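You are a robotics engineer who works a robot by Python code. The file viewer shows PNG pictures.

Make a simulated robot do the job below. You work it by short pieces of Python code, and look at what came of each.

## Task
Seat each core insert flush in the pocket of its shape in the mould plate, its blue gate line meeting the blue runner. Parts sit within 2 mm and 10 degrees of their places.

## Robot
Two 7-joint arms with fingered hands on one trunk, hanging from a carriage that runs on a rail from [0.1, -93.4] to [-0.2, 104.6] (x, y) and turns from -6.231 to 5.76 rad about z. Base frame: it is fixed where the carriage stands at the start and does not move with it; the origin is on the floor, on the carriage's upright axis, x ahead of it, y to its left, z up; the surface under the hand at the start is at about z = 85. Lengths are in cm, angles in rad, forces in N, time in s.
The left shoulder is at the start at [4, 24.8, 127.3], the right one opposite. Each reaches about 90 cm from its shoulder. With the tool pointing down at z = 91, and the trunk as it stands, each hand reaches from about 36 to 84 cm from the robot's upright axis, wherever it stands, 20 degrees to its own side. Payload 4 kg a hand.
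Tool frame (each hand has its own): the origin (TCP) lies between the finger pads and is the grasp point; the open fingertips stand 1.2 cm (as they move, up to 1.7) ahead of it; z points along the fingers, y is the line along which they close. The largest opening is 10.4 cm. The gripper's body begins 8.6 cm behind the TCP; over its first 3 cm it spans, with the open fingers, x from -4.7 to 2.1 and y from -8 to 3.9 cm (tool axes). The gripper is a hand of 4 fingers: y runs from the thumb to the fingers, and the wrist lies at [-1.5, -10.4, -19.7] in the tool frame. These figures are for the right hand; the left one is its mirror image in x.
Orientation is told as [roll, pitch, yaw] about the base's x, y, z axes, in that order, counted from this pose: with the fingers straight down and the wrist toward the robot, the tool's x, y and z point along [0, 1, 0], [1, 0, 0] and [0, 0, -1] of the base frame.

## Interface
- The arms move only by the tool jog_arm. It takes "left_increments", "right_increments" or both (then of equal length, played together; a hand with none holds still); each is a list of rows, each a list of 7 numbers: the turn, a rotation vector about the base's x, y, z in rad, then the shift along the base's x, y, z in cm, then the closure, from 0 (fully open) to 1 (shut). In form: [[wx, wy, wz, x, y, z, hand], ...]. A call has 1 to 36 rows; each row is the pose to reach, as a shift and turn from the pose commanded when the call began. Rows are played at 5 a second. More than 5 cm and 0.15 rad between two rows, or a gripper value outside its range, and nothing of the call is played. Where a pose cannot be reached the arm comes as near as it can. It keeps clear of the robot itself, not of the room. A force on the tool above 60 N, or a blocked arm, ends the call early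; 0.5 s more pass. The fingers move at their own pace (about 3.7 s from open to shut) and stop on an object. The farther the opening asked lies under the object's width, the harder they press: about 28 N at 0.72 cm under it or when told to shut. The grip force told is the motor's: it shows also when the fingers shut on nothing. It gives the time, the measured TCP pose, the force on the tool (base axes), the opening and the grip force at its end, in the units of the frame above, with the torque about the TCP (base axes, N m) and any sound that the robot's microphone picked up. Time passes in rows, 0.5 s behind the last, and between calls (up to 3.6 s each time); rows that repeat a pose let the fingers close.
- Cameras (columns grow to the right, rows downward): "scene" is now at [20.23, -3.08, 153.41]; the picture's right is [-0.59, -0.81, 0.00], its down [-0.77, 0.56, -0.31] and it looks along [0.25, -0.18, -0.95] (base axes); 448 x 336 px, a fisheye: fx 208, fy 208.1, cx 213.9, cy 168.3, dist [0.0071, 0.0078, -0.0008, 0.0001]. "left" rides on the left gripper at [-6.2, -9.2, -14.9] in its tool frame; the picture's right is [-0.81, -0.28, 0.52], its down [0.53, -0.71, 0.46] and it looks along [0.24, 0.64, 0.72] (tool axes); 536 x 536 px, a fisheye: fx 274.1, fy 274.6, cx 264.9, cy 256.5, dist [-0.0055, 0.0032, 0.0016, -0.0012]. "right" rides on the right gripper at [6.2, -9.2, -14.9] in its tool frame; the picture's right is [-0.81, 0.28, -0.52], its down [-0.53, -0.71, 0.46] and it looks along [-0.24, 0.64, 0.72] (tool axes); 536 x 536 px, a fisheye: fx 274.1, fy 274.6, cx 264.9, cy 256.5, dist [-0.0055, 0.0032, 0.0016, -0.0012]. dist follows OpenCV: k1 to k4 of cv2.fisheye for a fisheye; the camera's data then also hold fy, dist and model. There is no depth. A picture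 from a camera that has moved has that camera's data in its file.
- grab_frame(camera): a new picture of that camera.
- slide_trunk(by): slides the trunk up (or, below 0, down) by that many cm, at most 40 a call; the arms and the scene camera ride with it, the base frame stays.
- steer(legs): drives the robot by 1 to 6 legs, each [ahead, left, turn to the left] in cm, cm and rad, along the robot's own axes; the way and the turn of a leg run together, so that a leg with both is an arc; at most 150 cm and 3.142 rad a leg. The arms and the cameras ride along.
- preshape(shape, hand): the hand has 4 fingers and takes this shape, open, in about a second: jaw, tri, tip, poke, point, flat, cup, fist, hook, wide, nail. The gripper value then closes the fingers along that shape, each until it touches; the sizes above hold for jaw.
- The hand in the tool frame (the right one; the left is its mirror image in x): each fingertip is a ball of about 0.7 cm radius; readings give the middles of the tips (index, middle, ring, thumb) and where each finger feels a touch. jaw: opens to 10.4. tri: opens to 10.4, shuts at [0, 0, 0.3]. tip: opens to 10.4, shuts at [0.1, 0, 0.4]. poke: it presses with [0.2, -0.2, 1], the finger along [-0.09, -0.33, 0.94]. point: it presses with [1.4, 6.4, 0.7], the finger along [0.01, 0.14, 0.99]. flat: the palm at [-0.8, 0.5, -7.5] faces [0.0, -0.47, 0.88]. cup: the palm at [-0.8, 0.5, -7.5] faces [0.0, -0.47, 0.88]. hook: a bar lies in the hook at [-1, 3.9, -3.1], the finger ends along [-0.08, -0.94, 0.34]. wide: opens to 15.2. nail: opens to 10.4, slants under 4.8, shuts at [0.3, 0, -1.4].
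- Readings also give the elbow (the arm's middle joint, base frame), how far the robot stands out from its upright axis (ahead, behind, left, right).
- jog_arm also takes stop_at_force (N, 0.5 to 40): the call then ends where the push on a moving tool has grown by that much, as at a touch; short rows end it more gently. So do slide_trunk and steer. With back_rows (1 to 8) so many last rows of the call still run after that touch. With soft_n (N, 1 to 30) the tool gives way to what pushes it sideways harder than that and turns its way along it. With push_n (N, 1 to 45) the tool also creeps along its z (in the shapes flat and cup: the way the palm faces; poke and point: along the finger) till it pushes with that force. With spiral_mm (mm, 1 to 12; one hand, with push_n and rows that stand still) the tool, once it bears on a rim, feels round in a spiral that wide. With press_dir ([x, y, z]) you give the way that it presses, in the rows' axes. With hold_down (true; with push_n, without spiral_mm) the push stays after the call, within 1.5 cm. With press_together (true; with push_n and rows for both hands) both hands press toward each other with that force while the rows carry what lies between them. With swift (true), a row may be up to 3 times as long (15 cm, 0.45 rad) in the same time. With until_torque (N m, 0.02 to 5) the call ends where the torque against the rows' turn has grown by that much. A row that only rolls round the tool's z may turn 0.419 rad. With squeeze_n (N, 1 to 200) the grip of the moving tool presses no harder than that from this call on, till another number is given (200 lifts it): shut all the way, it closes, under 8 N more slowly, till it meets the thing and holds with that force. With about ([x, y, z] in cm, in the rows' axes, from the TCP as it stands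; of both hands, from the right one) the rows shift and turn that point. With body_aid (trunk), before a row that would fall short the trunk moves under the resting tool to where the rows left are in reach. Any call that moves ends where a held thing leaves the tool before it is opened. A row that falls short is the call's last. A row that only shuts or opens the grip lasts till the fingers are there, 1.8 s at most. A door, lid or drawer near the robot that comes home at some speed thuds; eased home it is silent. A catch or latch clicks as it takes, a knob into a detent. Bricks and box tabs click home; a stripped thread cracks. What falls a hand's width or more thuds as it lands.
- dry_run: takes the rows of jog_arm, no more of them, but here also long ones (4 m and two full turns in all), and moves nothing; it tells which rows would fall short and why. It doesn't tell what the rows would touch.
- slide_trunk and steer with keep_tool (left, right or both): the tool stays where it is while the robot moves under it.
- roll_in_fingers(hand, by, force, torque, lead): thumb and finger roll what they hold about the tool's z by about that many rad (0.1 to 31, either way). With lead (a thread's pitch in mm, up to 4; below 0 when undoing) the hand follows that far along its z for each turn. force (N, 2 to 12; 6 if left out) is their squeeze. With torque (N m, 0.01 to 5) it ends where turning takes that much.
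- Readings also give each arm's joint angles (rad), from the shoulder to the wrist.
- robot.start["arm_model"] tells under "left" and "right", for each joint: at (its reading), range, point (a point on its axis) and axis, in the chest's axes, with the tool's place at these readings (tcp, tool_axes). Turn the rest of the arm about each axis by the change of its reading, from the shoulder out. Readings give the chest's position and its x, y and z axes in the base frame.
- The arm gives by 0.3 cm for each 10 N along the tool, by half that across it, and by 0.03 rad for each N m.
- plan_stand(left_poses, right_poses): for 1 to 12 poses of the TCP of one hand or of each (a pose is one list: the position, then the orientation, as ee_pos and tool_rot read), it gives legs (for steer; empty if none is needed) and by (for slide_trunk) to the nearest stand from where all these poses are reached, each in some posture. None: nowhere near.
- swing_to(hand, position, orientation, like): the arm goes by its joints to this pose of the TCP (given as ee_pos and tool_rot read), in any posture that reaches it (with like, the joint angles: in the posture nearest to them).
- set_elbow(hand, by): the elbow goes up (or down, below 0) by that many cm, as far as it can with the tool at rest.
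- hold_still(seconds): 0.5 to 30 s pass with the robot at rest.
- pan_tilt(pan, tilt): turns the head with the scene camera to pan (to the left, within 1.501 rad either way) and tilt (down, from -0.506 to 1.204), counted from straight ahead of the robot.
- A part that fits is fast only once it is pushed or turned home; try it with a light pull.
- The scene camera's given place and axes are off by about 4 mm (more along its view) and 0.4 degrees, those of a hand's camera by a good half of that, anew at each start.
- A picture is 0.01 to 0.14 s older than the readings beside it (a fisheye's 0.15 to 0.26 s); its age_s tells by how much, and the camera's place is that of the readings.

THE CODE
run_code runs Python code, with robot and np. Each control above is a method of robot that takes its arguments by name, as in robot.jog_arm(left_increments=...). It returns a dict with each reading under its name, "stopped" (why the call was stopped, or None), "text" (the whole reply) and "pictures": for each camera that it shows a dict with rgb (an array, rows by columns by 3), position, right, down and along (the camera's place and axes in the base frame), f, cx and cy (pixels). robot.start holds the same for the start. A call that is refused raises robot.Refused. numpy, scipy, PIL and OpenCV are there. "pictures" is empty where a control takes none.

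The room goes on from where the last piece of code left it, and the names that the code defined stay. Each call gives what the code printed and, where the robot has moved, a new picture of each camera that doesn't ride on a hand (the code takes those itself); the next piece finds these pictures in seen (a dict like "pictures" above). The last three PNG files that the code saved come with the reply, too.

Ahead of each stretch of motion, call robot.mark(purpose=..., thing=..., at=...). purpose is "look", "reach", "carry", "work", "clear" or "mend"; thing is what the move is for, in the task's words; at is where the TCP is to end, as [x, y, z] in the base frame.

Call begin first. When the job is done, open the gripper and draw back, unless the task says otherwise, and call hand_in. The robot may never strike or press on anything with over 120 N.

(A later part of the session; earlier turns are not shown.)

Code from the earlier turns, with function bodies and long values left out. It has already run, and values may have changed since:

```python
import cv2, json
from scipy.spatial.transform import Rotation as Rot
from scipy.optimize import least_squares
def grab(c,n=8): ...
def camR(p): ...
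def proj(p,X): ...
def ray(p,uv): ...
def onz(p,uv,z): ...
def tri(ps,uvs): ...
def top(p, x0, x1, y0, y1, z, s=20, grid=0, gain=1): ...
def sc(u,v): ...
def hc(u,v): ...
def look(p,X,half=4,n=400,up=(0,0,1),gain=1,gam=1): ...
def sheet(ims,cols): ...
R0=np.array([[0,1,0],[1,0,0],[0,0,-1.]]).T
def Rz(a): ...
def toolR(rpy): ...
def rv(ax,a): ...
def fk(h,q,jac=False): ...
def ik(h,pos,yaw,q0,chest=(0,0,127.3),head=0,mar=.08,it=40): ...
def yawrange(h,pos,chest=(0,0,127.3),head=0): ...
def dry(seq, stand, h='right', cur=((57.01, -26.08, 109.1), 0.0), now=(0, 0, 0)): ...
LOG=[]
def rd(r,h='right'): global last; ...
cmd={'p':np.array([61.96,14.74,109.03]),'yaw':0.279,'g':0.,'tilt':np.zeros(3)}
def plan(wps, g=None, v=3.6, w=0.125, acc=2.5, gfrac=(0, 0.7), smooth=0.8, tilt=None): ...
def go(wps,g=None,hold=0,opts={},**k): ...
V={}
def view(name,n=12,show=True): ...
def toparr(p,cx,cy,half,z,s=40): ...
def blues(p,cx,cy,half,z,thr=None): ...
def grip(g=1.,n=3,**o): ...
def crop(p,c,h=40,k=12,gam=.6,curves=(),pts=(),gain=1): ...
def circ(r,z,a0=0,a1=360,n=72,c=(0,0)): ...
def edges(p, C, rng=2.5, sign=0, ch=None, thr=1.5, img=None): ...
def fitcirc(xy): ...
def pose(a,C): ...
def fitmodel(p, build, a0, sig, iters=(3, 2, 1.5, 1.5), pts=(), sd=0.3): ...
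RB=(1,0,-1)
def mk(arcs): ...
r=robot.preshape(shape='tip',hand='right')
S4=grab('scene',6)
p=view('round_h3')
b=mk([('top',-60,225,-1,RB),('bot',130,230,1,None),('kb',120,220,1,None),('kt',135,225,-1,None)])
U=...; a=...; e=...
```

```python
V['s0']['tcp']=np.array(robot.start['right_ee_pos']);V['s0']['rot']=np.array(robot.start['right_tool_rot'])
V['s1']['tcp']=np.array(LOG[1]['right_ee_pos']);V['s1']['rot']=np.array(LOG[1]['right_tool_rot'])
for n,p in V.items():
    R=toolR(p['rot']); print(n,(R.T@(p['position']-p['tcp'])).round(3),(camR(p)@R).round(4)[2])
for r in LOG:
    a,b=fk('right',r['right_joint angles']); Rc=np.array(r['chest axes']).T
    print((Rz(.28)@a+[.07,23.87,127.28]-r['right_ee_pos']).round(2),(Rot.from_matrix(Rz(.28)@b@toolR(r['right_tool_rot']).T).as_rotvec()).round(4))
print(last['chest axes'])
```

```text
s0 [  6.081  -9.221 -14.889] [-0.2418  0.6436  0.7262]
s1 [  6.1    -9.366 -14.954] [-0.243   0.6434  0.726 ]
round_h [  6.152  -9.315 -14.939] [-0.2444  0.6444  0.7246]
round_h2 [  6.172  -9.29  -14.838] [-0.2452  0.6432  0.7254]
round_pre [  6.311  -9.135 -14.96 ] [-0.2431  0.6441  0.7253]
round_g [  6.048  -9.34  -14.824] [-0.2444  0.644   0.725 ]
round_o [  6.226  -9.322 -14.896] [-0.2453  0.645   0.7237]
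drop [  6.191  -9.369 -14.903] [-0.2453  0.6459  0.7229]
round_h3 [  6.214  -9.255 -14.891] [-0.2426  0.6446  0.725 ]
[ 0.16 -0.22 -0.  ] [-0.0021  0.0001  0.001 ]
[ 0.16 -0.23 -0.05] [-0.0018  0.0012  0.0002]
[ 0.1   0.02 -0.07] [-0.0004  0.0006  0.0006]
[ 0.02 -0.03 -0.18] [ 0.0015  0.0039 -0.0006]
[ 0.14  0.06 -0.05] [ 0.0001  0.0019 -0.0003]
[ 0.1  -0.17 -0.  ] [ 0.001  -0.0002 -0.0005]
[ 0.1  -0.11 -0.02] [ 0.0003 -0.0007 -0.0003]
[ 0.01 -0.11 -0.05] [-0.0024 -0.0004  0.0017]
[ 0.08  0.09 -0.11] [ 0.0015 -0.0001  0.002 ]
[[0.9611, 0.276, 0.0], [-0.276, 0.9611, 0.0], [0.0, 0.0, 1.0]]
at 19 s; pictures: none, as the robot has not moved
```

```python
offs=np.mean([toolR(p['rot']).T@(p['position']-p['tcp']) for p in V.values()],0)
Rct=Rot.from_matrix([camR(p)@toolR(p['rot']) for p in V.values()]).mean().as_matrix()
def tool_of(p):
    R=camR(p).T@Rct; return p['position']-R@offs,R
for n,p in V.items():
    t,R=tool_of(p); print(n,t.round(2),p.get('cmd'),Rot.from_matrix(R@R0.T).as_euler('xyz').round(4))
# features
sift=cv2.SIFT_create(contrastThreshold=.01)
mask=np.zeros((1072,1072),np.uint8); cv2.circle(mask,(530,513),590,255,-1)
cv2.fillPoly(mask,[np.array([(1072,400),(950,440),(720,350),(640,370),(510,470),(430,600),(410,830),(480,840),(700,700),(820,800),(850,950),(1072,1000)],np.int32)],0)
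def feats(p):
    if 'kp' not in p:
        g=cv2.resize((255*(p['rgb'].mean(2)/255)**.7).astype(np.float32),None,fx=2,fy=2,interpolation=cv2.INTER_CUBIC)
        k,d=sift.detectAndCompute(np.clip(g,0,255).astype(np.uint8),mask); p['kp']=(np.array([x.pt for x in k])-.25+.5)/2-.5; p['de']=d
    return p['kp'],p['de']
def match(a,b):
    ka,da=feats(V[a]);kb,db=feats(V[b]); m=cv2.BFMatcher().knnMatch(da,db,k=2); m=[x for x,y in m if x.distance<.7*y.distance]
    ua=ka[[x.queryIdx for x in m]];ub=kb[[x.trainIdx for x in m]]
    e=epi(V[a],V[b],ua,ub); k=np.abs(e)<3; return ua[k],ub[k]
def epi(pa,pb,ua,ub):
    ra=ray(pa,ua);rb=ray(pb,ub); t=pb['position']-pa['position']; na=np.cross(t,ra);nb=np.cross(t,rb)
    return (na*rb).sum(1)/np.sqrt((na**2).sum(1)+(nb**2).sum(1))*274
names=['s0','s1','round_h','round_h2','round_pre','drop','round_h3']
M={}
for i,a_ in enumerate(names):
    for b_ in names[i+1:]:
        M[a_,b_]=match(a_,b_); print(a_,b_,len(M[a_,b_][0]),np.median(np.abs(epi(V[a_],V[b_],*M[a_,b_]))).round(2))
```

```text
s0 [ 57.07 -26.13 109.07] None [0.0018 0.0003 0.0003]
s1 [ 61.89  14.66 109.04] None [0.0008 0.0017 0.2806]
round_h [77.79 -2.27 93.53] (array([77.8, -2. , 93.5]), np.float64(0.0)) [-0.0009  0.0035  0.003 ]
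round_h2 [78.88 -7.86 91.75] (array([78.8, -7.7, 91.8]), np.float64(0.0)) [-0.0018  0.004   0.0029]
round_pre [79.05 -7.55 88.54] (array([79.02, -7.7 , 88.55]), np.float64(0.0)) [0.0007 0.004  0.0033]
round_g [78.98 -7.71 88.56] (array([79.02, -7.7 , 88.55]), np.float64(0.0)) [-0.002   0.0031  0.0033]
round_o [60.81 -3.46 95.56] (array([60.84, -3.48, 95.54]), 0.632) [-0.0027 -0.0022  0.6318]
drop [60.86 -3.52 95.6 ] (array([60.89, -3.49, 95.56]), 0.632) [-0.0017 -0.003   0.6329]
round_h3 [ 70.21 -17.68  91.21] (array([ 70.1 , -17.85,  91.3 ]), np.float64(0.6981317007977318)) [-0.0021 -0.0065  0.6988]
s0 s1 69 0.62
s0 round_h 84 0.34
s0 round_h2 83 0.46
s0 round_pre 72 0.26
s0 drop 25 0.45
s0 round_h3 29 0.25
s1 round_h 43 0.84
s1 round_h2 28 0.62
s1 round_pre 15 0.57
s1 drop 93 0.25
s1 round_h3 67 0.18
round_h round_h2 336 0.33
round_h round_pre 232 0.48
round_h drop 48 0.71
round_h round_h3 27 1.15
round_h2 round_pre 428 0.26
round_h2 drop 68 0.34
round_h2 round_h3 30 0.57
round_pre drop 50 0.26
round_pre round_h3 37 0.6
drop round_h3 200 0.25
at 19 s; pictures: none, as the robot has not moved
```

```python
def prior_tool(p):
    if 'T0' not in p:
        t,R=tool_of(p); p['T0']=((t+p['tcp'])/2,Rot.from_matrix([R,toolR(p['rot'])]).mean().as_matrix())
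    return p['T0']
def ex(v): return Rot.from_rotvec(v).as_matrix()
def cal(p,m,d=np.zeros(6)):
    t,R=prior_tool(p); t=t+d[:3]; R=ex(d[3:])@R; C=Rct@ex(m[3:6]).T@R.T
    q=dict(p); q.update(position=t+R@(offs+m[:3]),right=C[0],down=C[1],along=C[2],T=(t,R)); return q
LM={}
def addlm(name,X,views,half,thr=None,pick=None):
    for v in views:
        b=blues(V[v],X[0],X[1],half,X[2],thr); b=min(b,key=lambda a:np.linalg.norm(a[0]-X)); print(name,v,b[0].round(2),b[2].round(2)); LM.setdefault(name,{'X':np.array(X,float),'o':{}})['o'][v]=proj(V[v],b[0])
addlm('sqk',(62.6,-3.6,88.75),['s0','s1','round_h','round_h2','drop','round_h3'],.75)
addlm('obk',(63.1,-16.0,88.75),['s0','s1','round_h','drop','round_h3'],.6)
def BA(names,M,LM,extra=None,x_extra=(),verbose=True):
    ln=list(LM); nv=len(names)
    x0=np.r_[np.zeros(6+6*nv),np.concatenate([LM[l]['X'] for l in ln]),x_extra]
    def cams(x): return {n:cal(V[n],x[:6],x[6+6*i:12+6*i]) for i,n in enumerate(names)}
    def rob(r): return np.sign(r)*np.sqrt(2*np.log1p(r*r/2))
    def res(x):
        C=cams(x); r=[x[:3]/.15,x[3:6]/.003,(x[6:6+6*nv].reshape(-1,6)/[.05,.05,.05,.0009,.0009,.0009]).ravel()]
        for (a,b),(ua,ub) in M.items():
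            if len(ua)>5 and a in C and b in C: r.append(rob(epi(C[a],C[b],ua,ub)/.3)*min(1,np.sqrt(40/len(ua))))
        for i,l in enumerate(ln):
            X=x[6+6*nv+3*i:9+6*nv+3*i]
            for v,u in LM[l]['o'].items(): r.append(rob((proj(C[v],X)-u)/.25))
        if extra: r.append(extra(C,x[6+6*nv+3*len(ln):]))
        return np.concatenate(r)
    f=least_squares(res,x0,x_scale='jac',max_nfev=25); x=f.x; sd=np.sqrt(np.diag(np.linalg.inv(f.jac.T@f.jac))); C=cams(x)
    if verbose:
        print('mount',x[:6].round(4),sd[:6].round(4)); print(x[6:6+6*nv].reshape(-1,6).round(3))
        for i,l in enumerate(ln):
            X=x[6+6*nv+3*i:9+6*nv+3*i]; print(l,X.round(2),[np.abs(proj(C[v],X)-u).max().round(2) for v,u in LM[l]['o'].items()])
    return x[:6],C,x[6+6*nv+3*len(ln):]
np.set_printoptions(suppress=True,linewidth=160)
mnt,C,_=BA(names,M,LM)
p=C['round_h3']
for z in (87.1,87.2,87.3):
    a,s,U,e=fitmodel(p,b,[70.3,-17.9,z,0,0,0,2.2,2.17,1.77,1.07,1.4],[1,1,.001,.001,.001,.001,.1,.1,.1,.1,.1]); print(a.round(3),p['T'][1].T@(a[:3]-p['T'][0]))
print(p['T'][0])
```

```text
sqk s0 [62.85 -3.52 88.75] [0.54 0.69]
sqk s1 [62.43 -3.54 88.75] [0.5  0.69]
sqk round_h [62.66 -3.78 88.75] [0.45 0.67]
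sqk round_h2 [62.7  -3.81 88.75] [0.48 0.68]
sqk drop [62.08 -3.52 88.75] [0.44 0.65]
sqk round_h3 [62.15 -3.3  88.75] [0.46 0.71]
obk s0 [ 63.28 -16.01  88.75] [0.51 0.52]
obk s1 [ 62.85 -15.82  88.75] [0.55 0.77]
obk round_h [ 63.1  -16.17  88.75] [0.39 0.48]
obk drop [ 62.98 -16.19  88.75] [0.42 0.48]
obk round_h3 [ 63.09 -16.16  88.75] [0.43 0.46]
mount [ 0.0324  0.0345 -0.001   0.0046 -0.0068 -0.0015] [0.0738 0.0719 0.15   0.0012 0.0009 0.0014]
[[-0.003 -0.038 -0.034 -0.001 -0.001  0.001]
 [ 0.054 -0.02   0.059 -0.    -0.     0.   ]
 [-0.028  0.021 -0.069  0.001  0.001  0.   ]
 [-0.012  0.057  0.086  0.001  0.     0.   ]
 [ 0.02  -0.029  0.055 -0.    -0.001 -0.001]
 [-0.003  0.006 -0.008 -0.     0.    -0.   ]
 [-0.027  0.003 -0.089 -0.     0.    -0.   ]]
sqk [62.59 -3.86 88.75] [np.float64(0.06), np.float64(0.14), np.float64(0.07), np.float64(0.09), np.float64(5.64), np.float64(6.3)]
obk [ 63.05 -16.31  88.77] [np.float64(0.24), np.float64(0.16), np.float64(0.06), np.float64(0.12), np.float64(0.13)]
Traceback (most recent call last):
  File "code22", line 40, in <module>
    a,s,U,e=fitmodel(p,b,[70.3,-17.9,z,0,0,0,2.2,2.17,1.77,1.07,1.4],[1,1,.001,.001,.001,.001,.1,.1,.1,.1,.1]); print(a.round(3),p['T'][1].T@(a[:3]-p['T'][0]))
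            ~~~~~~~~^^^^^^^^^^^^^^^^^^^^^^^^^^^^^^^^^^^^^^^^^^^^^^^^^^^^^^^^^^^^^^^^^^^^^^^^^^^^^^^^^^^^^^^^^^
  File "code14", line 7, in fitmodel
    E=[edges(p,C,rng+.6,sg,ch) for C,sg,ch in build(a)]
                                              ~~~~~^^^
TypeError: 'numpy.ndarray' object is not callable
at 19 s; pictures: none, as the robot has not moved
```

```python
LM['sqk2']={'X':np.array([62.1,-3.6,88.75]),'o':{v:LM['sqk']['o'].pop(v) for v in ('drop','round_h3')}}
mnt,C,_=BA(names,M,LM)
p=C['round_h3']
bR=mk([('top',-55,225,-1,RB),('bot',130,230,1,None),('kb',120,220,1,None),('kt',135,225,-1,None)])
for z in (87.1,87.2,87.3):
    a,s,U,e=fitmodel(p,bR,[70.3,-17.9,z,0,0,0,2.2,2.17,1.77,1.07,1.4],[1,1,.001,.001,.001,.001,.1,.1,.1,.1,.1]); print(a.round(3),p['T'][1].T@(a[:3]-p['T'][0]))
print(p['T'][0]); print(blues(p,*a[:2],1.2,88.76,thr=0))
ims=[]
for n in ('round_h','drop','round_h3'):
    ims+=[top(C[n],59.5,66.5,-20,-13,z,55,1,1.3) for z in (88.75,87.25,85.25)]
sheet(ims,3).save('a.png')
```

```text
mount [ 0.026   0.0654 -0.0012  0.0045 -0.0067 -0.0016] [0.0742 0.0741 0.15   0.0012 0.0009 0.0014]
[[-0.007 -0.041 -0.046 -0.001 -0.001  0.001]
 [ 0.047 -0.022  0.056 -0.    -0.     0.   ]
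 [-0.027  0.023 -0.079  0.001  0.001  0.   ]
 [-0.007  0.053  0.076  0.001  0.     0.   ]
 [ 0.023 -0.029  0.058 -0.    -0.    -0.   ]
 [-0.001  0.017  0.003 -0.     0.    -0.   ]
 [-0.027 -0.002 -0.069 -0.     0.    -0.   ]]
sqk [62.62 -3.88 88.71] [np.float64(0.1), np.float64(0.08), np.float64(0.04), np.float64(0.06)]
obk [ 63.09 -16.29  88.77] [np.float64(0.12), np.float64(0.17), np.float64(0.12), np.float64(0.13), np.float64(0.08)]
sqk2 [62.12 -3.59 88.74] [np.float64(0.02), np.float64(0.01)]
[ 70.373 -18.021  87.1    -0.      0.      0.      2.23    2.177   1.773   1.03    1.385] [-0.33280125 -0.0811747   4.05399213]
[ 70.313 -18.025  87.2    -0.      0.      0.      2.219   2.164   1.769   1.026   1.379] [-0.29792444 -0.12907058  3.95360691]
[ 70.253 -18.031  87.3    -0.      0.      0.      2.207   2.152   1.761   1.02    1.371] [-0.26338331 -0.17827271  3.85321515]
[ 70.19522046 -17.71965555  91.15337087]
[(array([ 70.59192519, -18.45556883,  88.76      ]), np.float64(113.64938475431785), array([0.53095251, 0.92793773]))]
at 19 s; pictures: a.png
```

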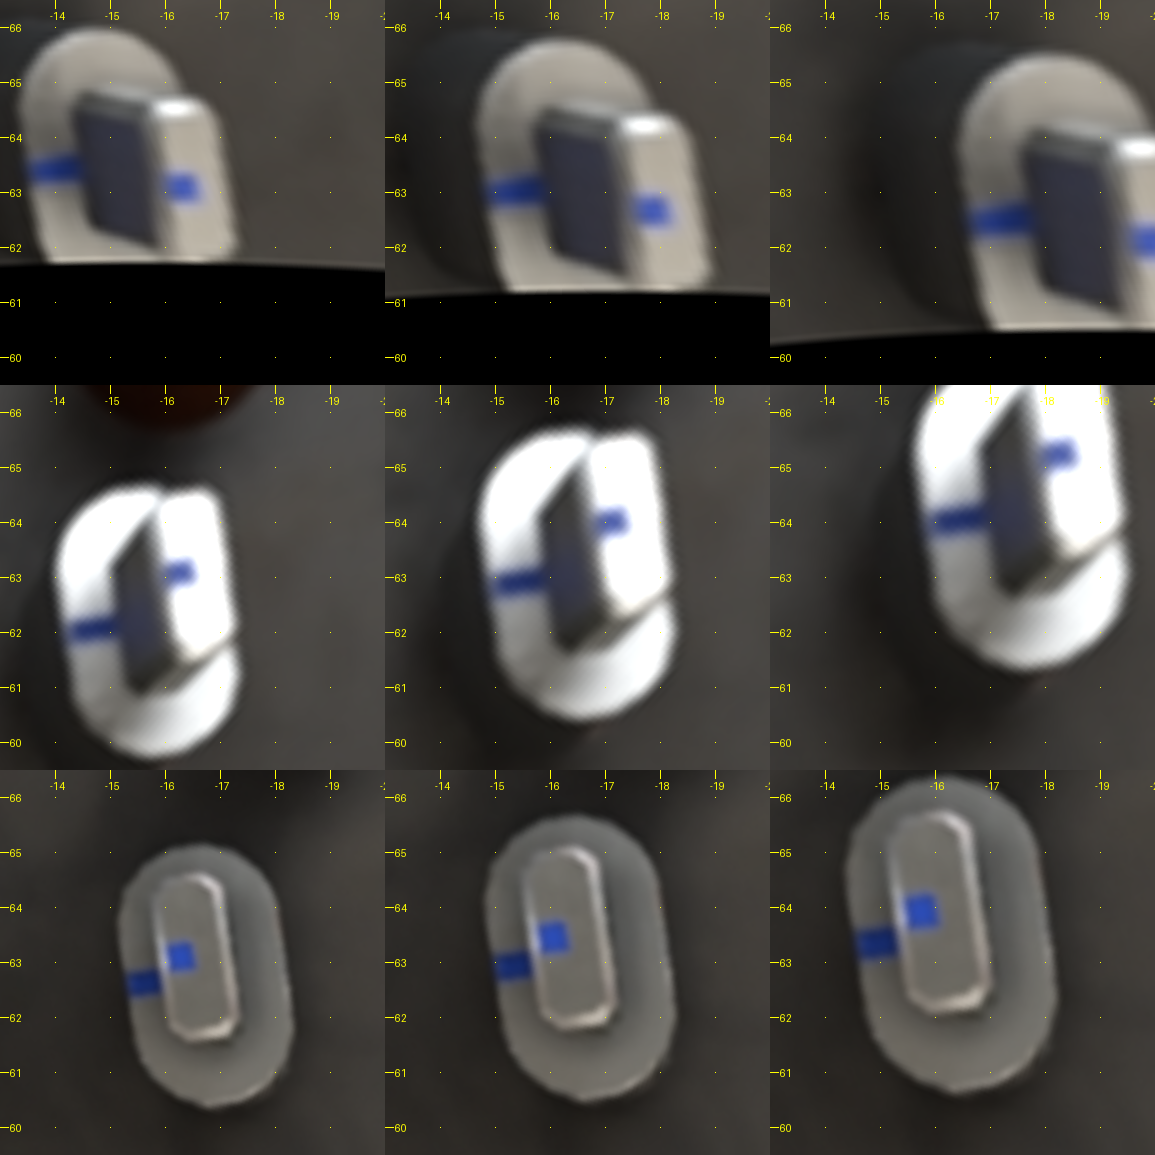

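```python
def sync(q):
    t,R=q['T']; e=Rot.from_matrix(R@R0.T); yaw=e.as_euler('xyz')[2]; yaw+=2*np.pi*np.round((cmd['yaw']-yaw)/(2*np.pi))
    cmd['p']=t.copy(); cmd['yaw']=yaw; return (Rot.from_euler('z',yaw)*e.inv()).as_rotvec()
tl=sync(C['round_h3']); print(tl)
go([(70.31,-18.07,88.42,40)],g=.66,v=1.2,tilt=tl,opts=dict(stop_at_force=3))
p=cal(view('round_pre2',show=False),mnt)
bR=mk([('top',20,205,-1,RB),('bot',125,205,1,None),('kb',110,220,1,None),('kt',120,225,-1,None)])
a,s,U,e=fitmodel(p,bR,[70.28,-18.03,87.25,0,0,0,2.21,2.16,1.76,1.03,1.38],[1,1,.001,.001,.001,.001,.02,.02,.02,.02,.02]); rel=p['T'][1].T@(a[:3]-p['T'][0]); print(a.round(3),rel,e)
i1=crop(p,proj(p,a[:3]),42,8,gam=.55,gain=1.3,curves=[(c,'red') for c,_,_ in bR(a)],pts=U)
if not last['stopped'] and abs(rel[0]-.05)<.17 and e<.4:
    grip(1.,2,squeeze_n=12)
    p=cal(view('round_g2'),mnt)
    sheet([i1,crop(p,proj(p,a[:3]),42,8,gam=.55,gain=1.3,curves=[(c,'red') for c,_,_ in bR(a)])],2).save('a.png')
else: i1.save('a.png')
```

```text
[-0.00141998  0.00639011  0.00000878]
rows 5 cmd [ 70.31 -18.07  88.42] 0.698
time: 20.4
right_ee_pos: [70.08, -18.01, 88.58]
right_tool_rot: [0.002, 0.005, 0.699]
right_wrist_force: [0.3, -0.5, -0.3]
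right_moment: [-0.03, -0.01, -0.03]
right_grip_width: 3.83
right_grip_force: 0.1
right_shape: tip
right_fingertips: [[0.0, 2.51, 0.41], [-0.94, -0.45, -4.66], [-2.53, -0.71, -5.53], [-0.07, -2.6, 0.28]]
right_joint angles: [0.429, 0.906, -0.087, 1.016, 1.337, -1.145, -0.904]
right_elbow: [28.28, -20.23, 110.36]
right joints allow a turn about the tool's z of: [2.793, -0.524]
robot x, y, heading: [-0.09, 24.06, 0.281]
chest position: [0.06, 23.86, 127.27]
[ 70.102 -18.046  87.25   -0.     -0.      0.      2.181   2.143   1.755   1.021   1.384] [-0.03123219 -0.04768459  1.33843565] 0.177249548523028
time: 22.5
right_ee_pos: [70.1, -18.01, 88.61]
right_tool_rot: [0.001, 0.005, 0.699]
right_wrist_force: [-0.2, 0.4, 0.7]
right_mean force: [0.18, 0.28, 0.2]
right_moment: [-0.03, -0.03, 0.0]
right_grip_width: 1.87
right_grip_force: 6.5
right_shape: tip
right_fingertips: [[0.29, 0.89, 0.03], [-0.94, -0.41, -5.46], [-2.54, -0.67, -6.28], [0.09, -0.76, 0.14]]
right_joint angles: [0.429, 0.908, -0.086, 1.018, 1.335, -1.145, -0.902]
right_elbow: [28.28, -20.23, 110.36]
right joints allow a turn about the tool's z of: [2.793, -0.524]
robot x, y, heading: [-0.09, 24.06, 0.281]
chest position: [0.07, 23.87, 127.27]
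at 23 s; pictures: scene, r.png, a.png
```

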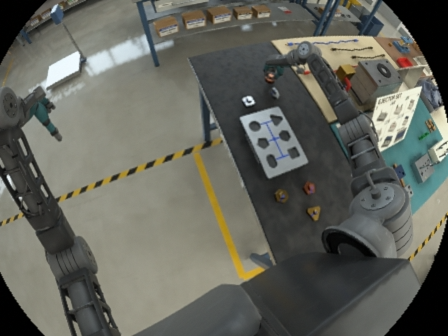

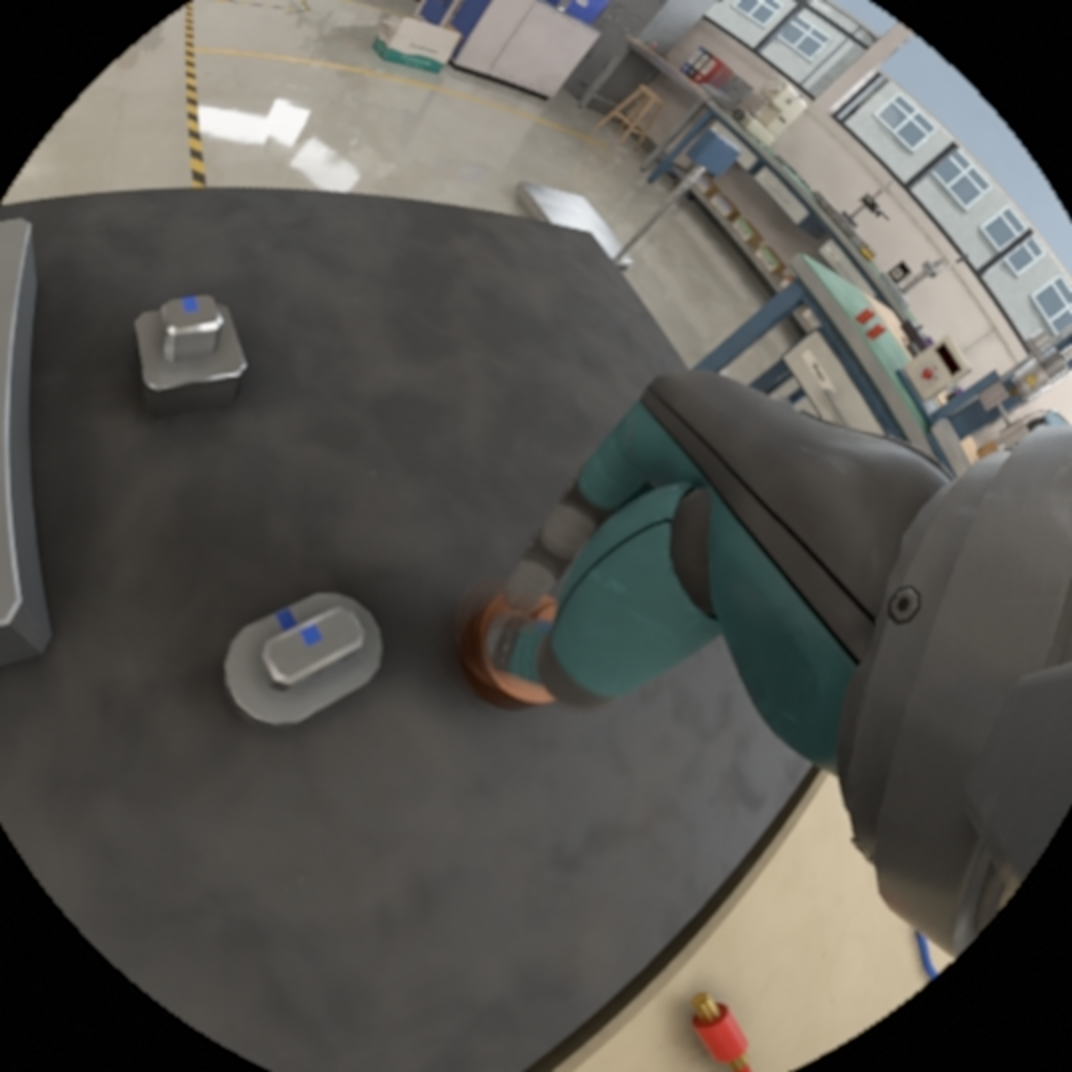

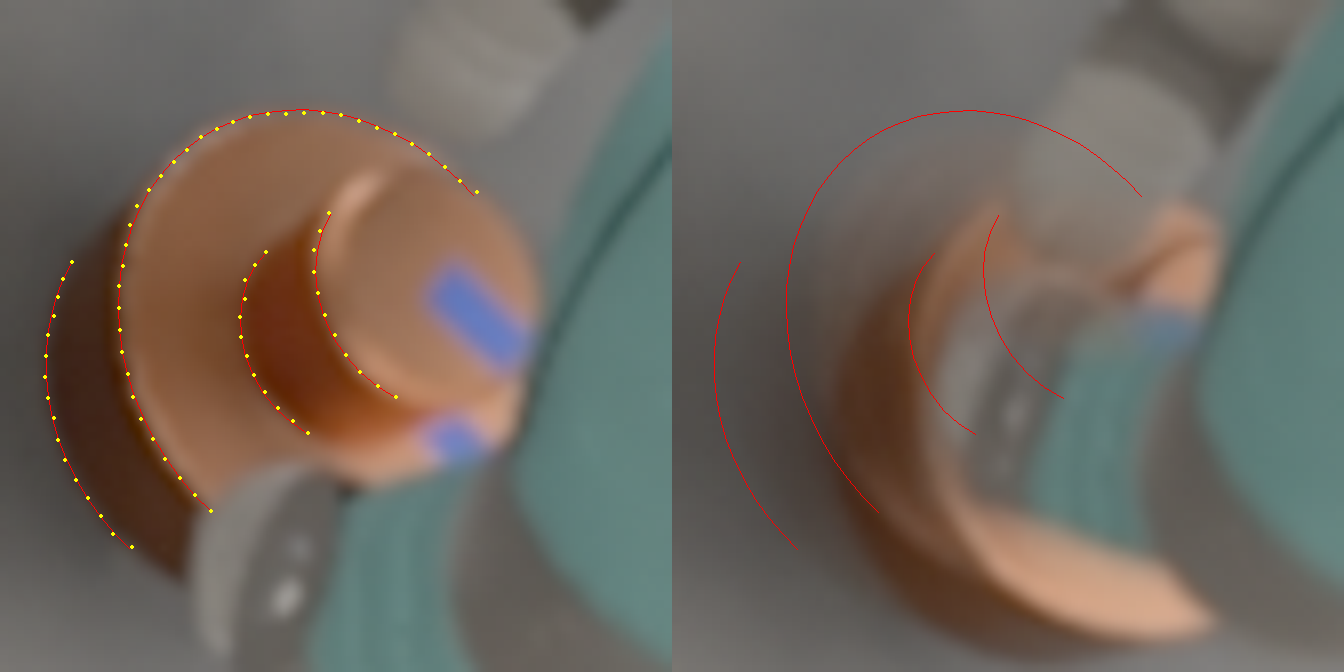

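```python
r=robot.jog_arm(right_increments=[[0,0,0,0,0,1.,.7],[0,0,0,0,0,2.3,.55],[0,0,0,0,0,3.,.45],[0,0,0,0,0,3.,.45]]); rd(r); cmd['p'][2]+=3; cmd['g']=.45
p=cal(view('slip2'),mnt); S4=grab('scene',6)
sheet([top(p,56,82,-30,0,87.25,25,2,1.4),top(S4,56,82,-30,0,87.25,25,2,1.1)],2).save('a.png')
```

```text
time: 24.1
right_ee_pos: [70.05, -18.21, 91.47]
right_tool_rot: [0.001, 0.005, 0.699]
right_wrist_force: [0.1, 0.7, -0.7]
right_moment: [0.02, -0.04, -0.02]
right_grip_width: 5.64
right_grip_force: 0.2
right_shape: tip
right_fingertips: [[-0.03, 3.64, 0.4], [-0.89, -0.4, -4.71], [-2.55, -0.78, -5.6], [-0.01, -3.54, 0.3]]
right_joint angles: [0.426, 0.942, -0.072, 1.075, 1.34, -1.185, -0.855]
right_elbow: [28.41, -21.23, 111.17]
right joints allow a turn about the tool's z of: [2.967, -0.524]
robot x, y, heading: [-0.09, 24.06, 0.281]
chest position: [0.07, 23.87, 127.27]
at 24 s; pictures: scene, r.png, a.png
```

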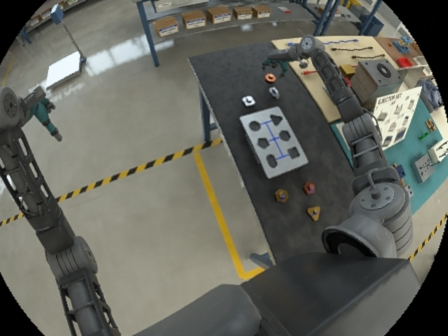

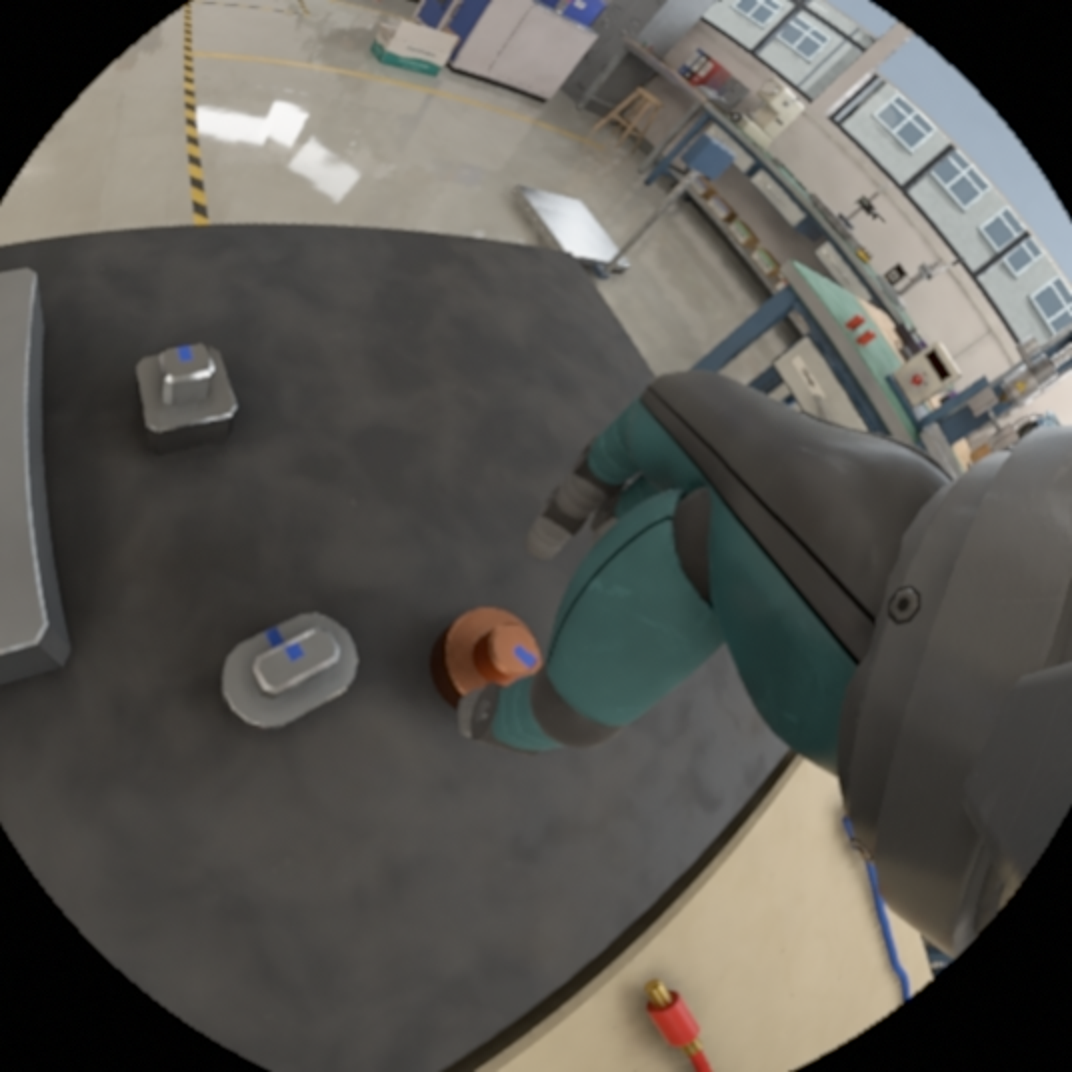

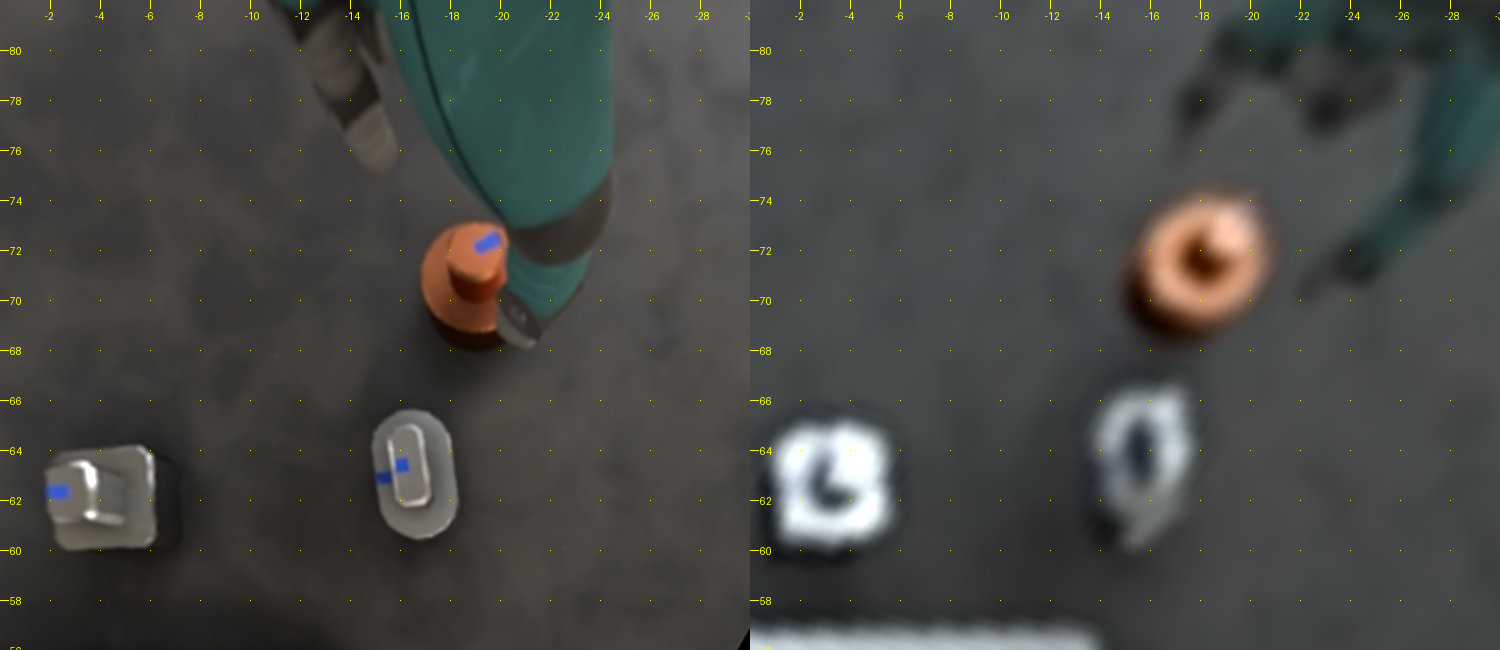

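```python
def addviews(ns,minm=8):
    for n in ns:
        for a_ in names:
            if np.linalg.norm(V[a_]['position']-V[n]['position'])>1.5:
                m_=match(a_,n)
                if len(m_[0])>=minm: M[a_,n]=tuple(u[::max(1,len(m_[0])//80)] for u in m_)
        names.append(n)
addviews(['round_pre2','slip2'])
addlm('sqk2',(62.1,-3.45,88.75),['round_pre2','slip2'],.75)
addlm('obk',(63.0,-16.15,88.75),['round_pre2','slip2'],.6)
mnt,C,_=BA(names,M,LM)
for n,c,arcs in [('round_pre2',(70.28,-18.03),[('top',20,205,-1,RB),('bot',125,205,1,None),('kb',110,220,1,None),('kt',120,225,-1,None)]),('slip2',(70.9,-19.05),[('top',20,195,-1,RB),('bot',130,205,1,None),('kb',120,210,1,None),('kt',135,215,-1,None)])]:
    p=C[n]; a,s,U,e=fitmodel(p,mk(arcs),[*c,87.25,0,0,0,2.21,2.16,1.76,1.03,1.38],[1,1,.001,.001,.001,.001,.05,.05,.05,.05,.05]); print(n,p['T'][0].round(2),a.round(3),p['T'][1].T@(a[:3]-p['T'][0]),e)
print(blues(p,*a[:2],1.1,88.76,thr=20))
```

```text
sqk2 round_pre2 [62.05 -3.56 88.75] [0.45 0.7 ]
sqk2 slip2 [62.09 -3.44 88.75] [0.45 0.71]
obk round_pre2 [ 62.99 -16.26  88.75] [0.44 0.46]
obk slip2 [ 63.03 -16.26  88.75] [0.43 0.46]
mount [-0.0314  0.0705 -0.0082  0.0035 -0.0058 -0.0007] [0.0663 0.0658 0.1499 0.0011 0.0008 0.0013]
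[[-0.026 -0.045 -0.071 -0.001 -0.     0.001]
 [ 0.036 -0.02   0.059 -0.    -0.001  0.   ]
 [-0.018  0.012 -0.123  0.001  0.001  0.   ]
 [ 0.002  0.057  0.054  0.001  0.     0.   ]
 [ 0.022 -0.026  0.06  -0.    -0.    -0.   ]
 [-0.023  0.026 -0.011 -0.    -0.    -0.   ]
 [-0.059 -0.022 -0.074 -0.    -0.    -0.   ]
 [ 0.057  0.011  0.076  0.001  0.001 -0.001]
 [ 0.009  0.007  0.03  -0.     0.    -0.001]]
sqk [62.65 -3.91 88.69] [np.float64(0.13), np.float64(0.14), np.float64(0.09), np.float64(0.05)]
obk [ 63.11 -16.33  88.72] [np.float64(0.14), np.float64(0.23), np.float64(0.07), np.float64(0.12), np.float64(0.05), np.float64(0.09), np.float64(0.13)]
sqk2 [62.15 -3.6  88.73] [np.float64(0.02), np.float64(0.05), np.float64(0.22), np.float64(0.16)]
round_pre2 [ 70.18 -17.98  88.66] [ 70.256 -18.052  87.25   -0.     -0.      0.      2.186   2.149   1.762   1.021   1.388] [-0.10797112  0.01589202  1.41419488] 0.15886351152893657
slip2 [ 70.08 -18.21  91.54] [ 70.966 -19.071  87.25   -0.     -0.      0.      2.214   2.162   1.767   1.022   1.37 ] [-1.23500588  0.14929772  4.28484652] 0.14857837213635025
[(array([ 71.30872842, -19.52233495,  88.76      ]), np.float64(119.27877729416882), array([0.46271866, 0.87313726]))]
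at 24 s; pictures: none, as the robot has not moved
```

```python
robot.mark(purpose='mend',thing='round core insert',at=[70.9,-19.2,88.3])
r=robot.preshape(shape='tri',hand='right'); cmd['g']=0.; last=r
tl=sync(C['slip2'])
tg=np.array([70.97,-19.07])-Rz(np.radians(40))[:2,:2]@[.12,.04]
go([(*tg,91,40),(*tg,89.4,40)],g=.7,v=.5,tilt=tl,gfrac=(0,.5),hold=1,opts=dict(stop_at_force=3))
def local(n,lms,refs=(),ret=False):
    # refine one view's pose against known landmarks and calibrated views
    p=V[n]; q=cal(p,mnt); obs=[]
    for X,half in lms:
        bb=blues(q,X[0],X[1],half,X[2])
        if bb: bb=min(bb,key=lambda a:np.linalg.norm(a[0]-X)); obs.append((np.array(X),proj(q,bb[0])))
    ms=[(C[r_],*match(r_,n)) for r_ in refs]
    rob=lambda r:np.sign(r)*np.sqrt(2*np.log1p(r*r/2))
    def res(d):
        q=cal(p,mnt,d); return np.concatenate([d/[.06,.06,.06,.001,.001,.001]]+[rob((proj(q,X)-u)/.3) for X,u in obs]+[rob(epi(c,q,ua,ub)/.3)*min(1,np.sqrt(30/len(ua))) for c,ua,ub in ms if len(ua)>5])
    f=least_squares(res,np.zeros(6),x_scale='jac'); C[n]=cal(p,mnt,f.x); print('local',n,f.x.round(3),[(proj(C[n],X)-u).round(2) for X,u in obs],C[n]['T'][0].round(2)); return C[n]
LMS=[((62.15,-3.6,88.73),.7),((63.11,-16.33,88.72),.6)]
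view('round_pre3'); p=local('round_pre3',LMS,['drop','round_h2'])
bR=mk([('top',20,200,-1,RB),('bot',125,200,1,None),('kb',110,190,1,None),('kt',120,200,-1,None)])
a,s,U,e=fitmodel(p,bR,[70.97,-19.07,87.23,0,0,0,2.21,2.16,1.76,1.03,1.38],[1,1,.001,.001,.001,.001,.005,.02,.02,.02,.02]); rel=p['T'][1].T@(a[:3]-p['T'][0]); print(a.round(3),rel,e)
crop(p,proj(p,a[:3]),50,9,gam=.55,gain=1.3,curves=[(c,'red') for c,_,_ in bR(a)],pts=U).save('a.png')
```

```text
rows 10 cmd [ 70.9  -19.18  89.4 ] 0.698
time: 27.6
right_ee_pos: [70.96, -19.12, 89.38]
right_tool_rot: [0.002, 0.005, 0.699]
right_wrist_force: [0.6, 0.4, 0.6]
right_moment: [-0.02, 0.01, -0.01]
right_grip_width: 3.08
right_grip_force: 0.1
right_shape: tri
right_fingertips: [[0.77, 2.33, 0.4], [-0.93, 2.33, 0.43], [-2.47, -0.67, -5.6], [0.03, -2.42, 0.33]]
right_joint angles: [0.49, 0.904, -0.096, 0.955, 1.33, -1.171, -0.939]
right_elbow: [29.48, -19.68, 110.8]
right joints allow a turn about the tool's z of: [2.793, -0.349]
robot x, y, heading: [-0.09, 24.06, 0.281]
chest position: [0.07, 23.87, 127.27]
local round_pre3 [-0.038  0.002  0.07  -0.     0.    -0.   ] [array([0.16, 0.04]), array([-0.11, -0.01])] [ 70.89 -19.02  89.51]
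[ 70.993 -19.084  87.23   -0.      0.      0.      2.208   2.166   1.764   1.044   1.396] [-0.12168474  0.04273338  2.28255119] 0.22129271579242019
at 28 s; pictures: scene, r.png, a.png
```

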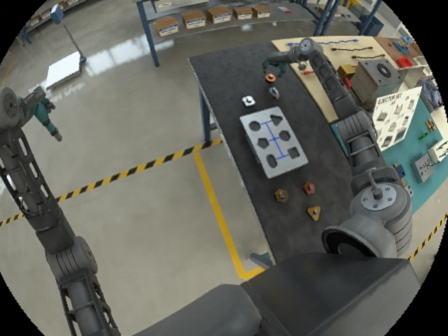

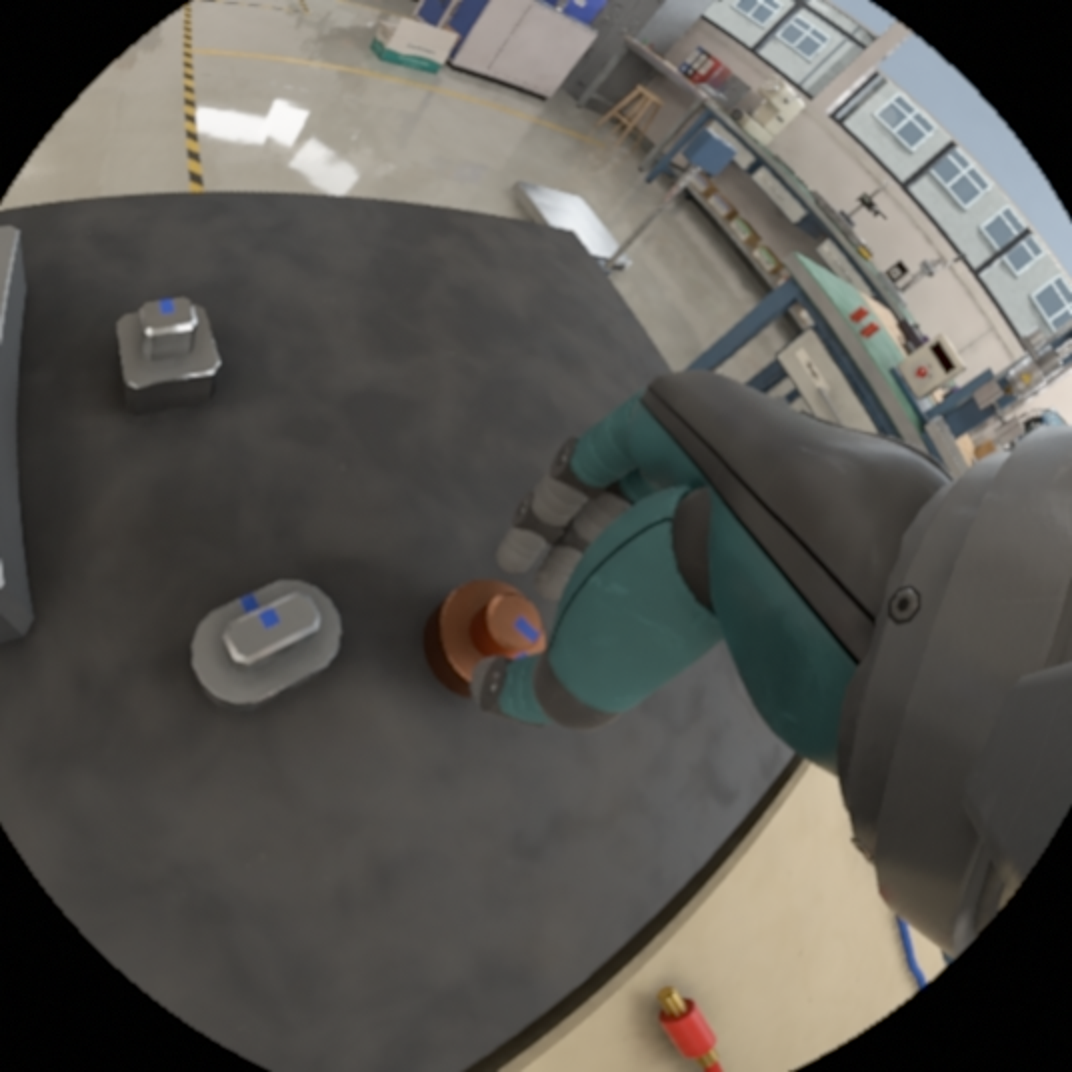

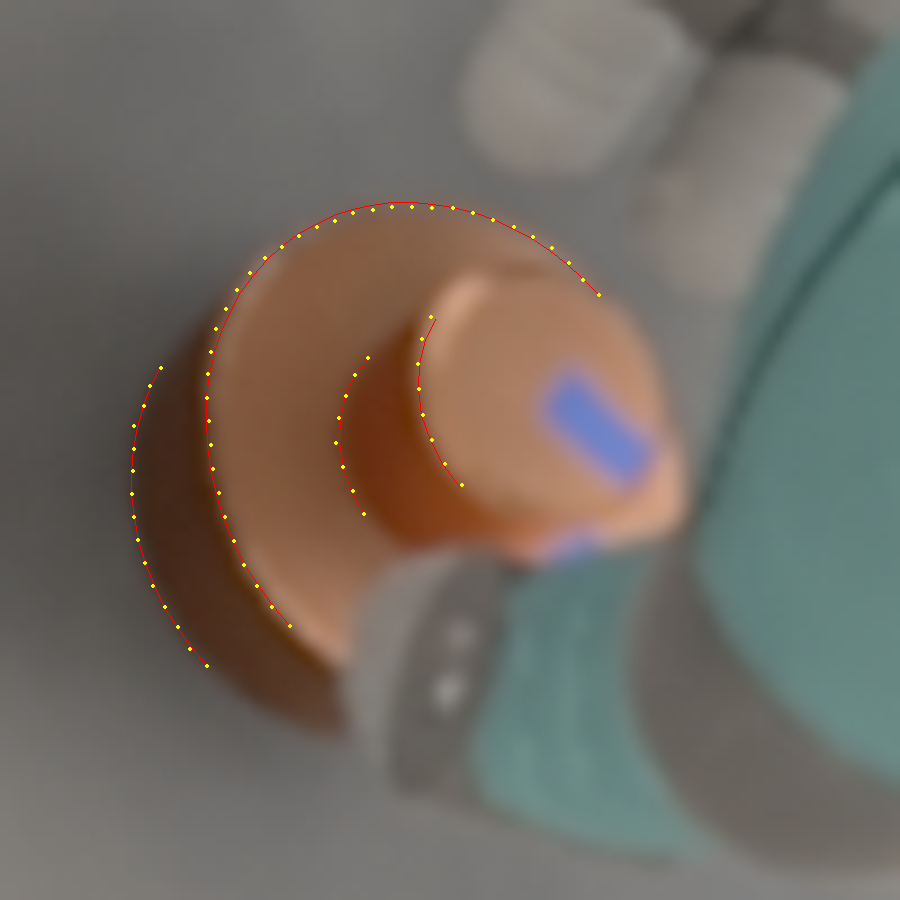

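```python
t0=cmd['p']+[.05,-.17,0]
go([(t0[0],t0[1],t0[2]-.6,40),(t0[0],t0[1],t0[2]-1.3,40)],g=.75,v=.4,gfrac=(0,.2),hold=1,opts=dict(stop_at_force=2.5))
view('round_pre4'); p=local('round_pre4',LMS,['drop','round_h2'])
bR=mk([('top',90,190,-1,RB),('bot',125,195,1,None),('kb',110,170,1,None),('kt',120,200,-1,None)])
a,s,U,e=fitmodel(p,bR,[70.97,-19.07,87.23,0,0,0,2.21,2.16,1.76,1.03,1.38],[1,1,.001,.001,.001,.001,.005,.02,.02,.02,.02]); rel=p['T'][1].T@(a[:3]-p['T'][0]); print(a.round(3),rel,e)
crop(p,proj(p,a[:3]),50,9,gam=.55,gain=1.3,curves=[(c,'red') for c,_,_ in bR(a)],pts=U).save('a.png')
```

```text
rows 7 cmd [ 70.95 -19.35  88.1 ] 0.698
time: 29.2
right_ee_pos: [71.04, -19.33, 88.2]
right_tool_rot: [0.003, -0.003, 0.7]
right_wrist_force: [0.2, 1.8, 1.9]
right_moment: [0.02, 0.0, 0.02]
right_grip_width: 2.64
right_grip_force: 0.0
right_shape: tri
right_fingertips: [[0.81, 1.96, 0.35], [-0.83, 2.0, 0.36], [-2.47, -0.67, -5.6], [-0.01, -2.05, 0.34]]
right_touch: [[0.68, 2.09, 1.19], [-1.34, 1.87, 1.16], -, -]
right_joint angles: [0.506, 0.885, -0.096, 0.899, 1.335, -1.157, -0.986]
right_elbow: [29.82, -19.36, 110.58]
right joints allow a turn about the tool's z of: [2.793, -0.349]
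robot x, y, heading: [-0.09, 24.06, 0.281]
chest position: [0.08, 23.86, 127.28]
local round_pre4 [-0.053 -0.006 -0.055  0.     0.001 -0.001] [array([ 0.02, -0.14]), array([-0.08,  0.12])] [ 71.08 -19.29  88.17]
[ 70.97  -19.08   87.23   -0.      0.     -0.      2.208   2.166   1.767   1.037   1.397] [0.22773483 0.05040996 0.94205646] 0.23788967303744502
at 29 s; pictures: scene, r.png, a.png
```

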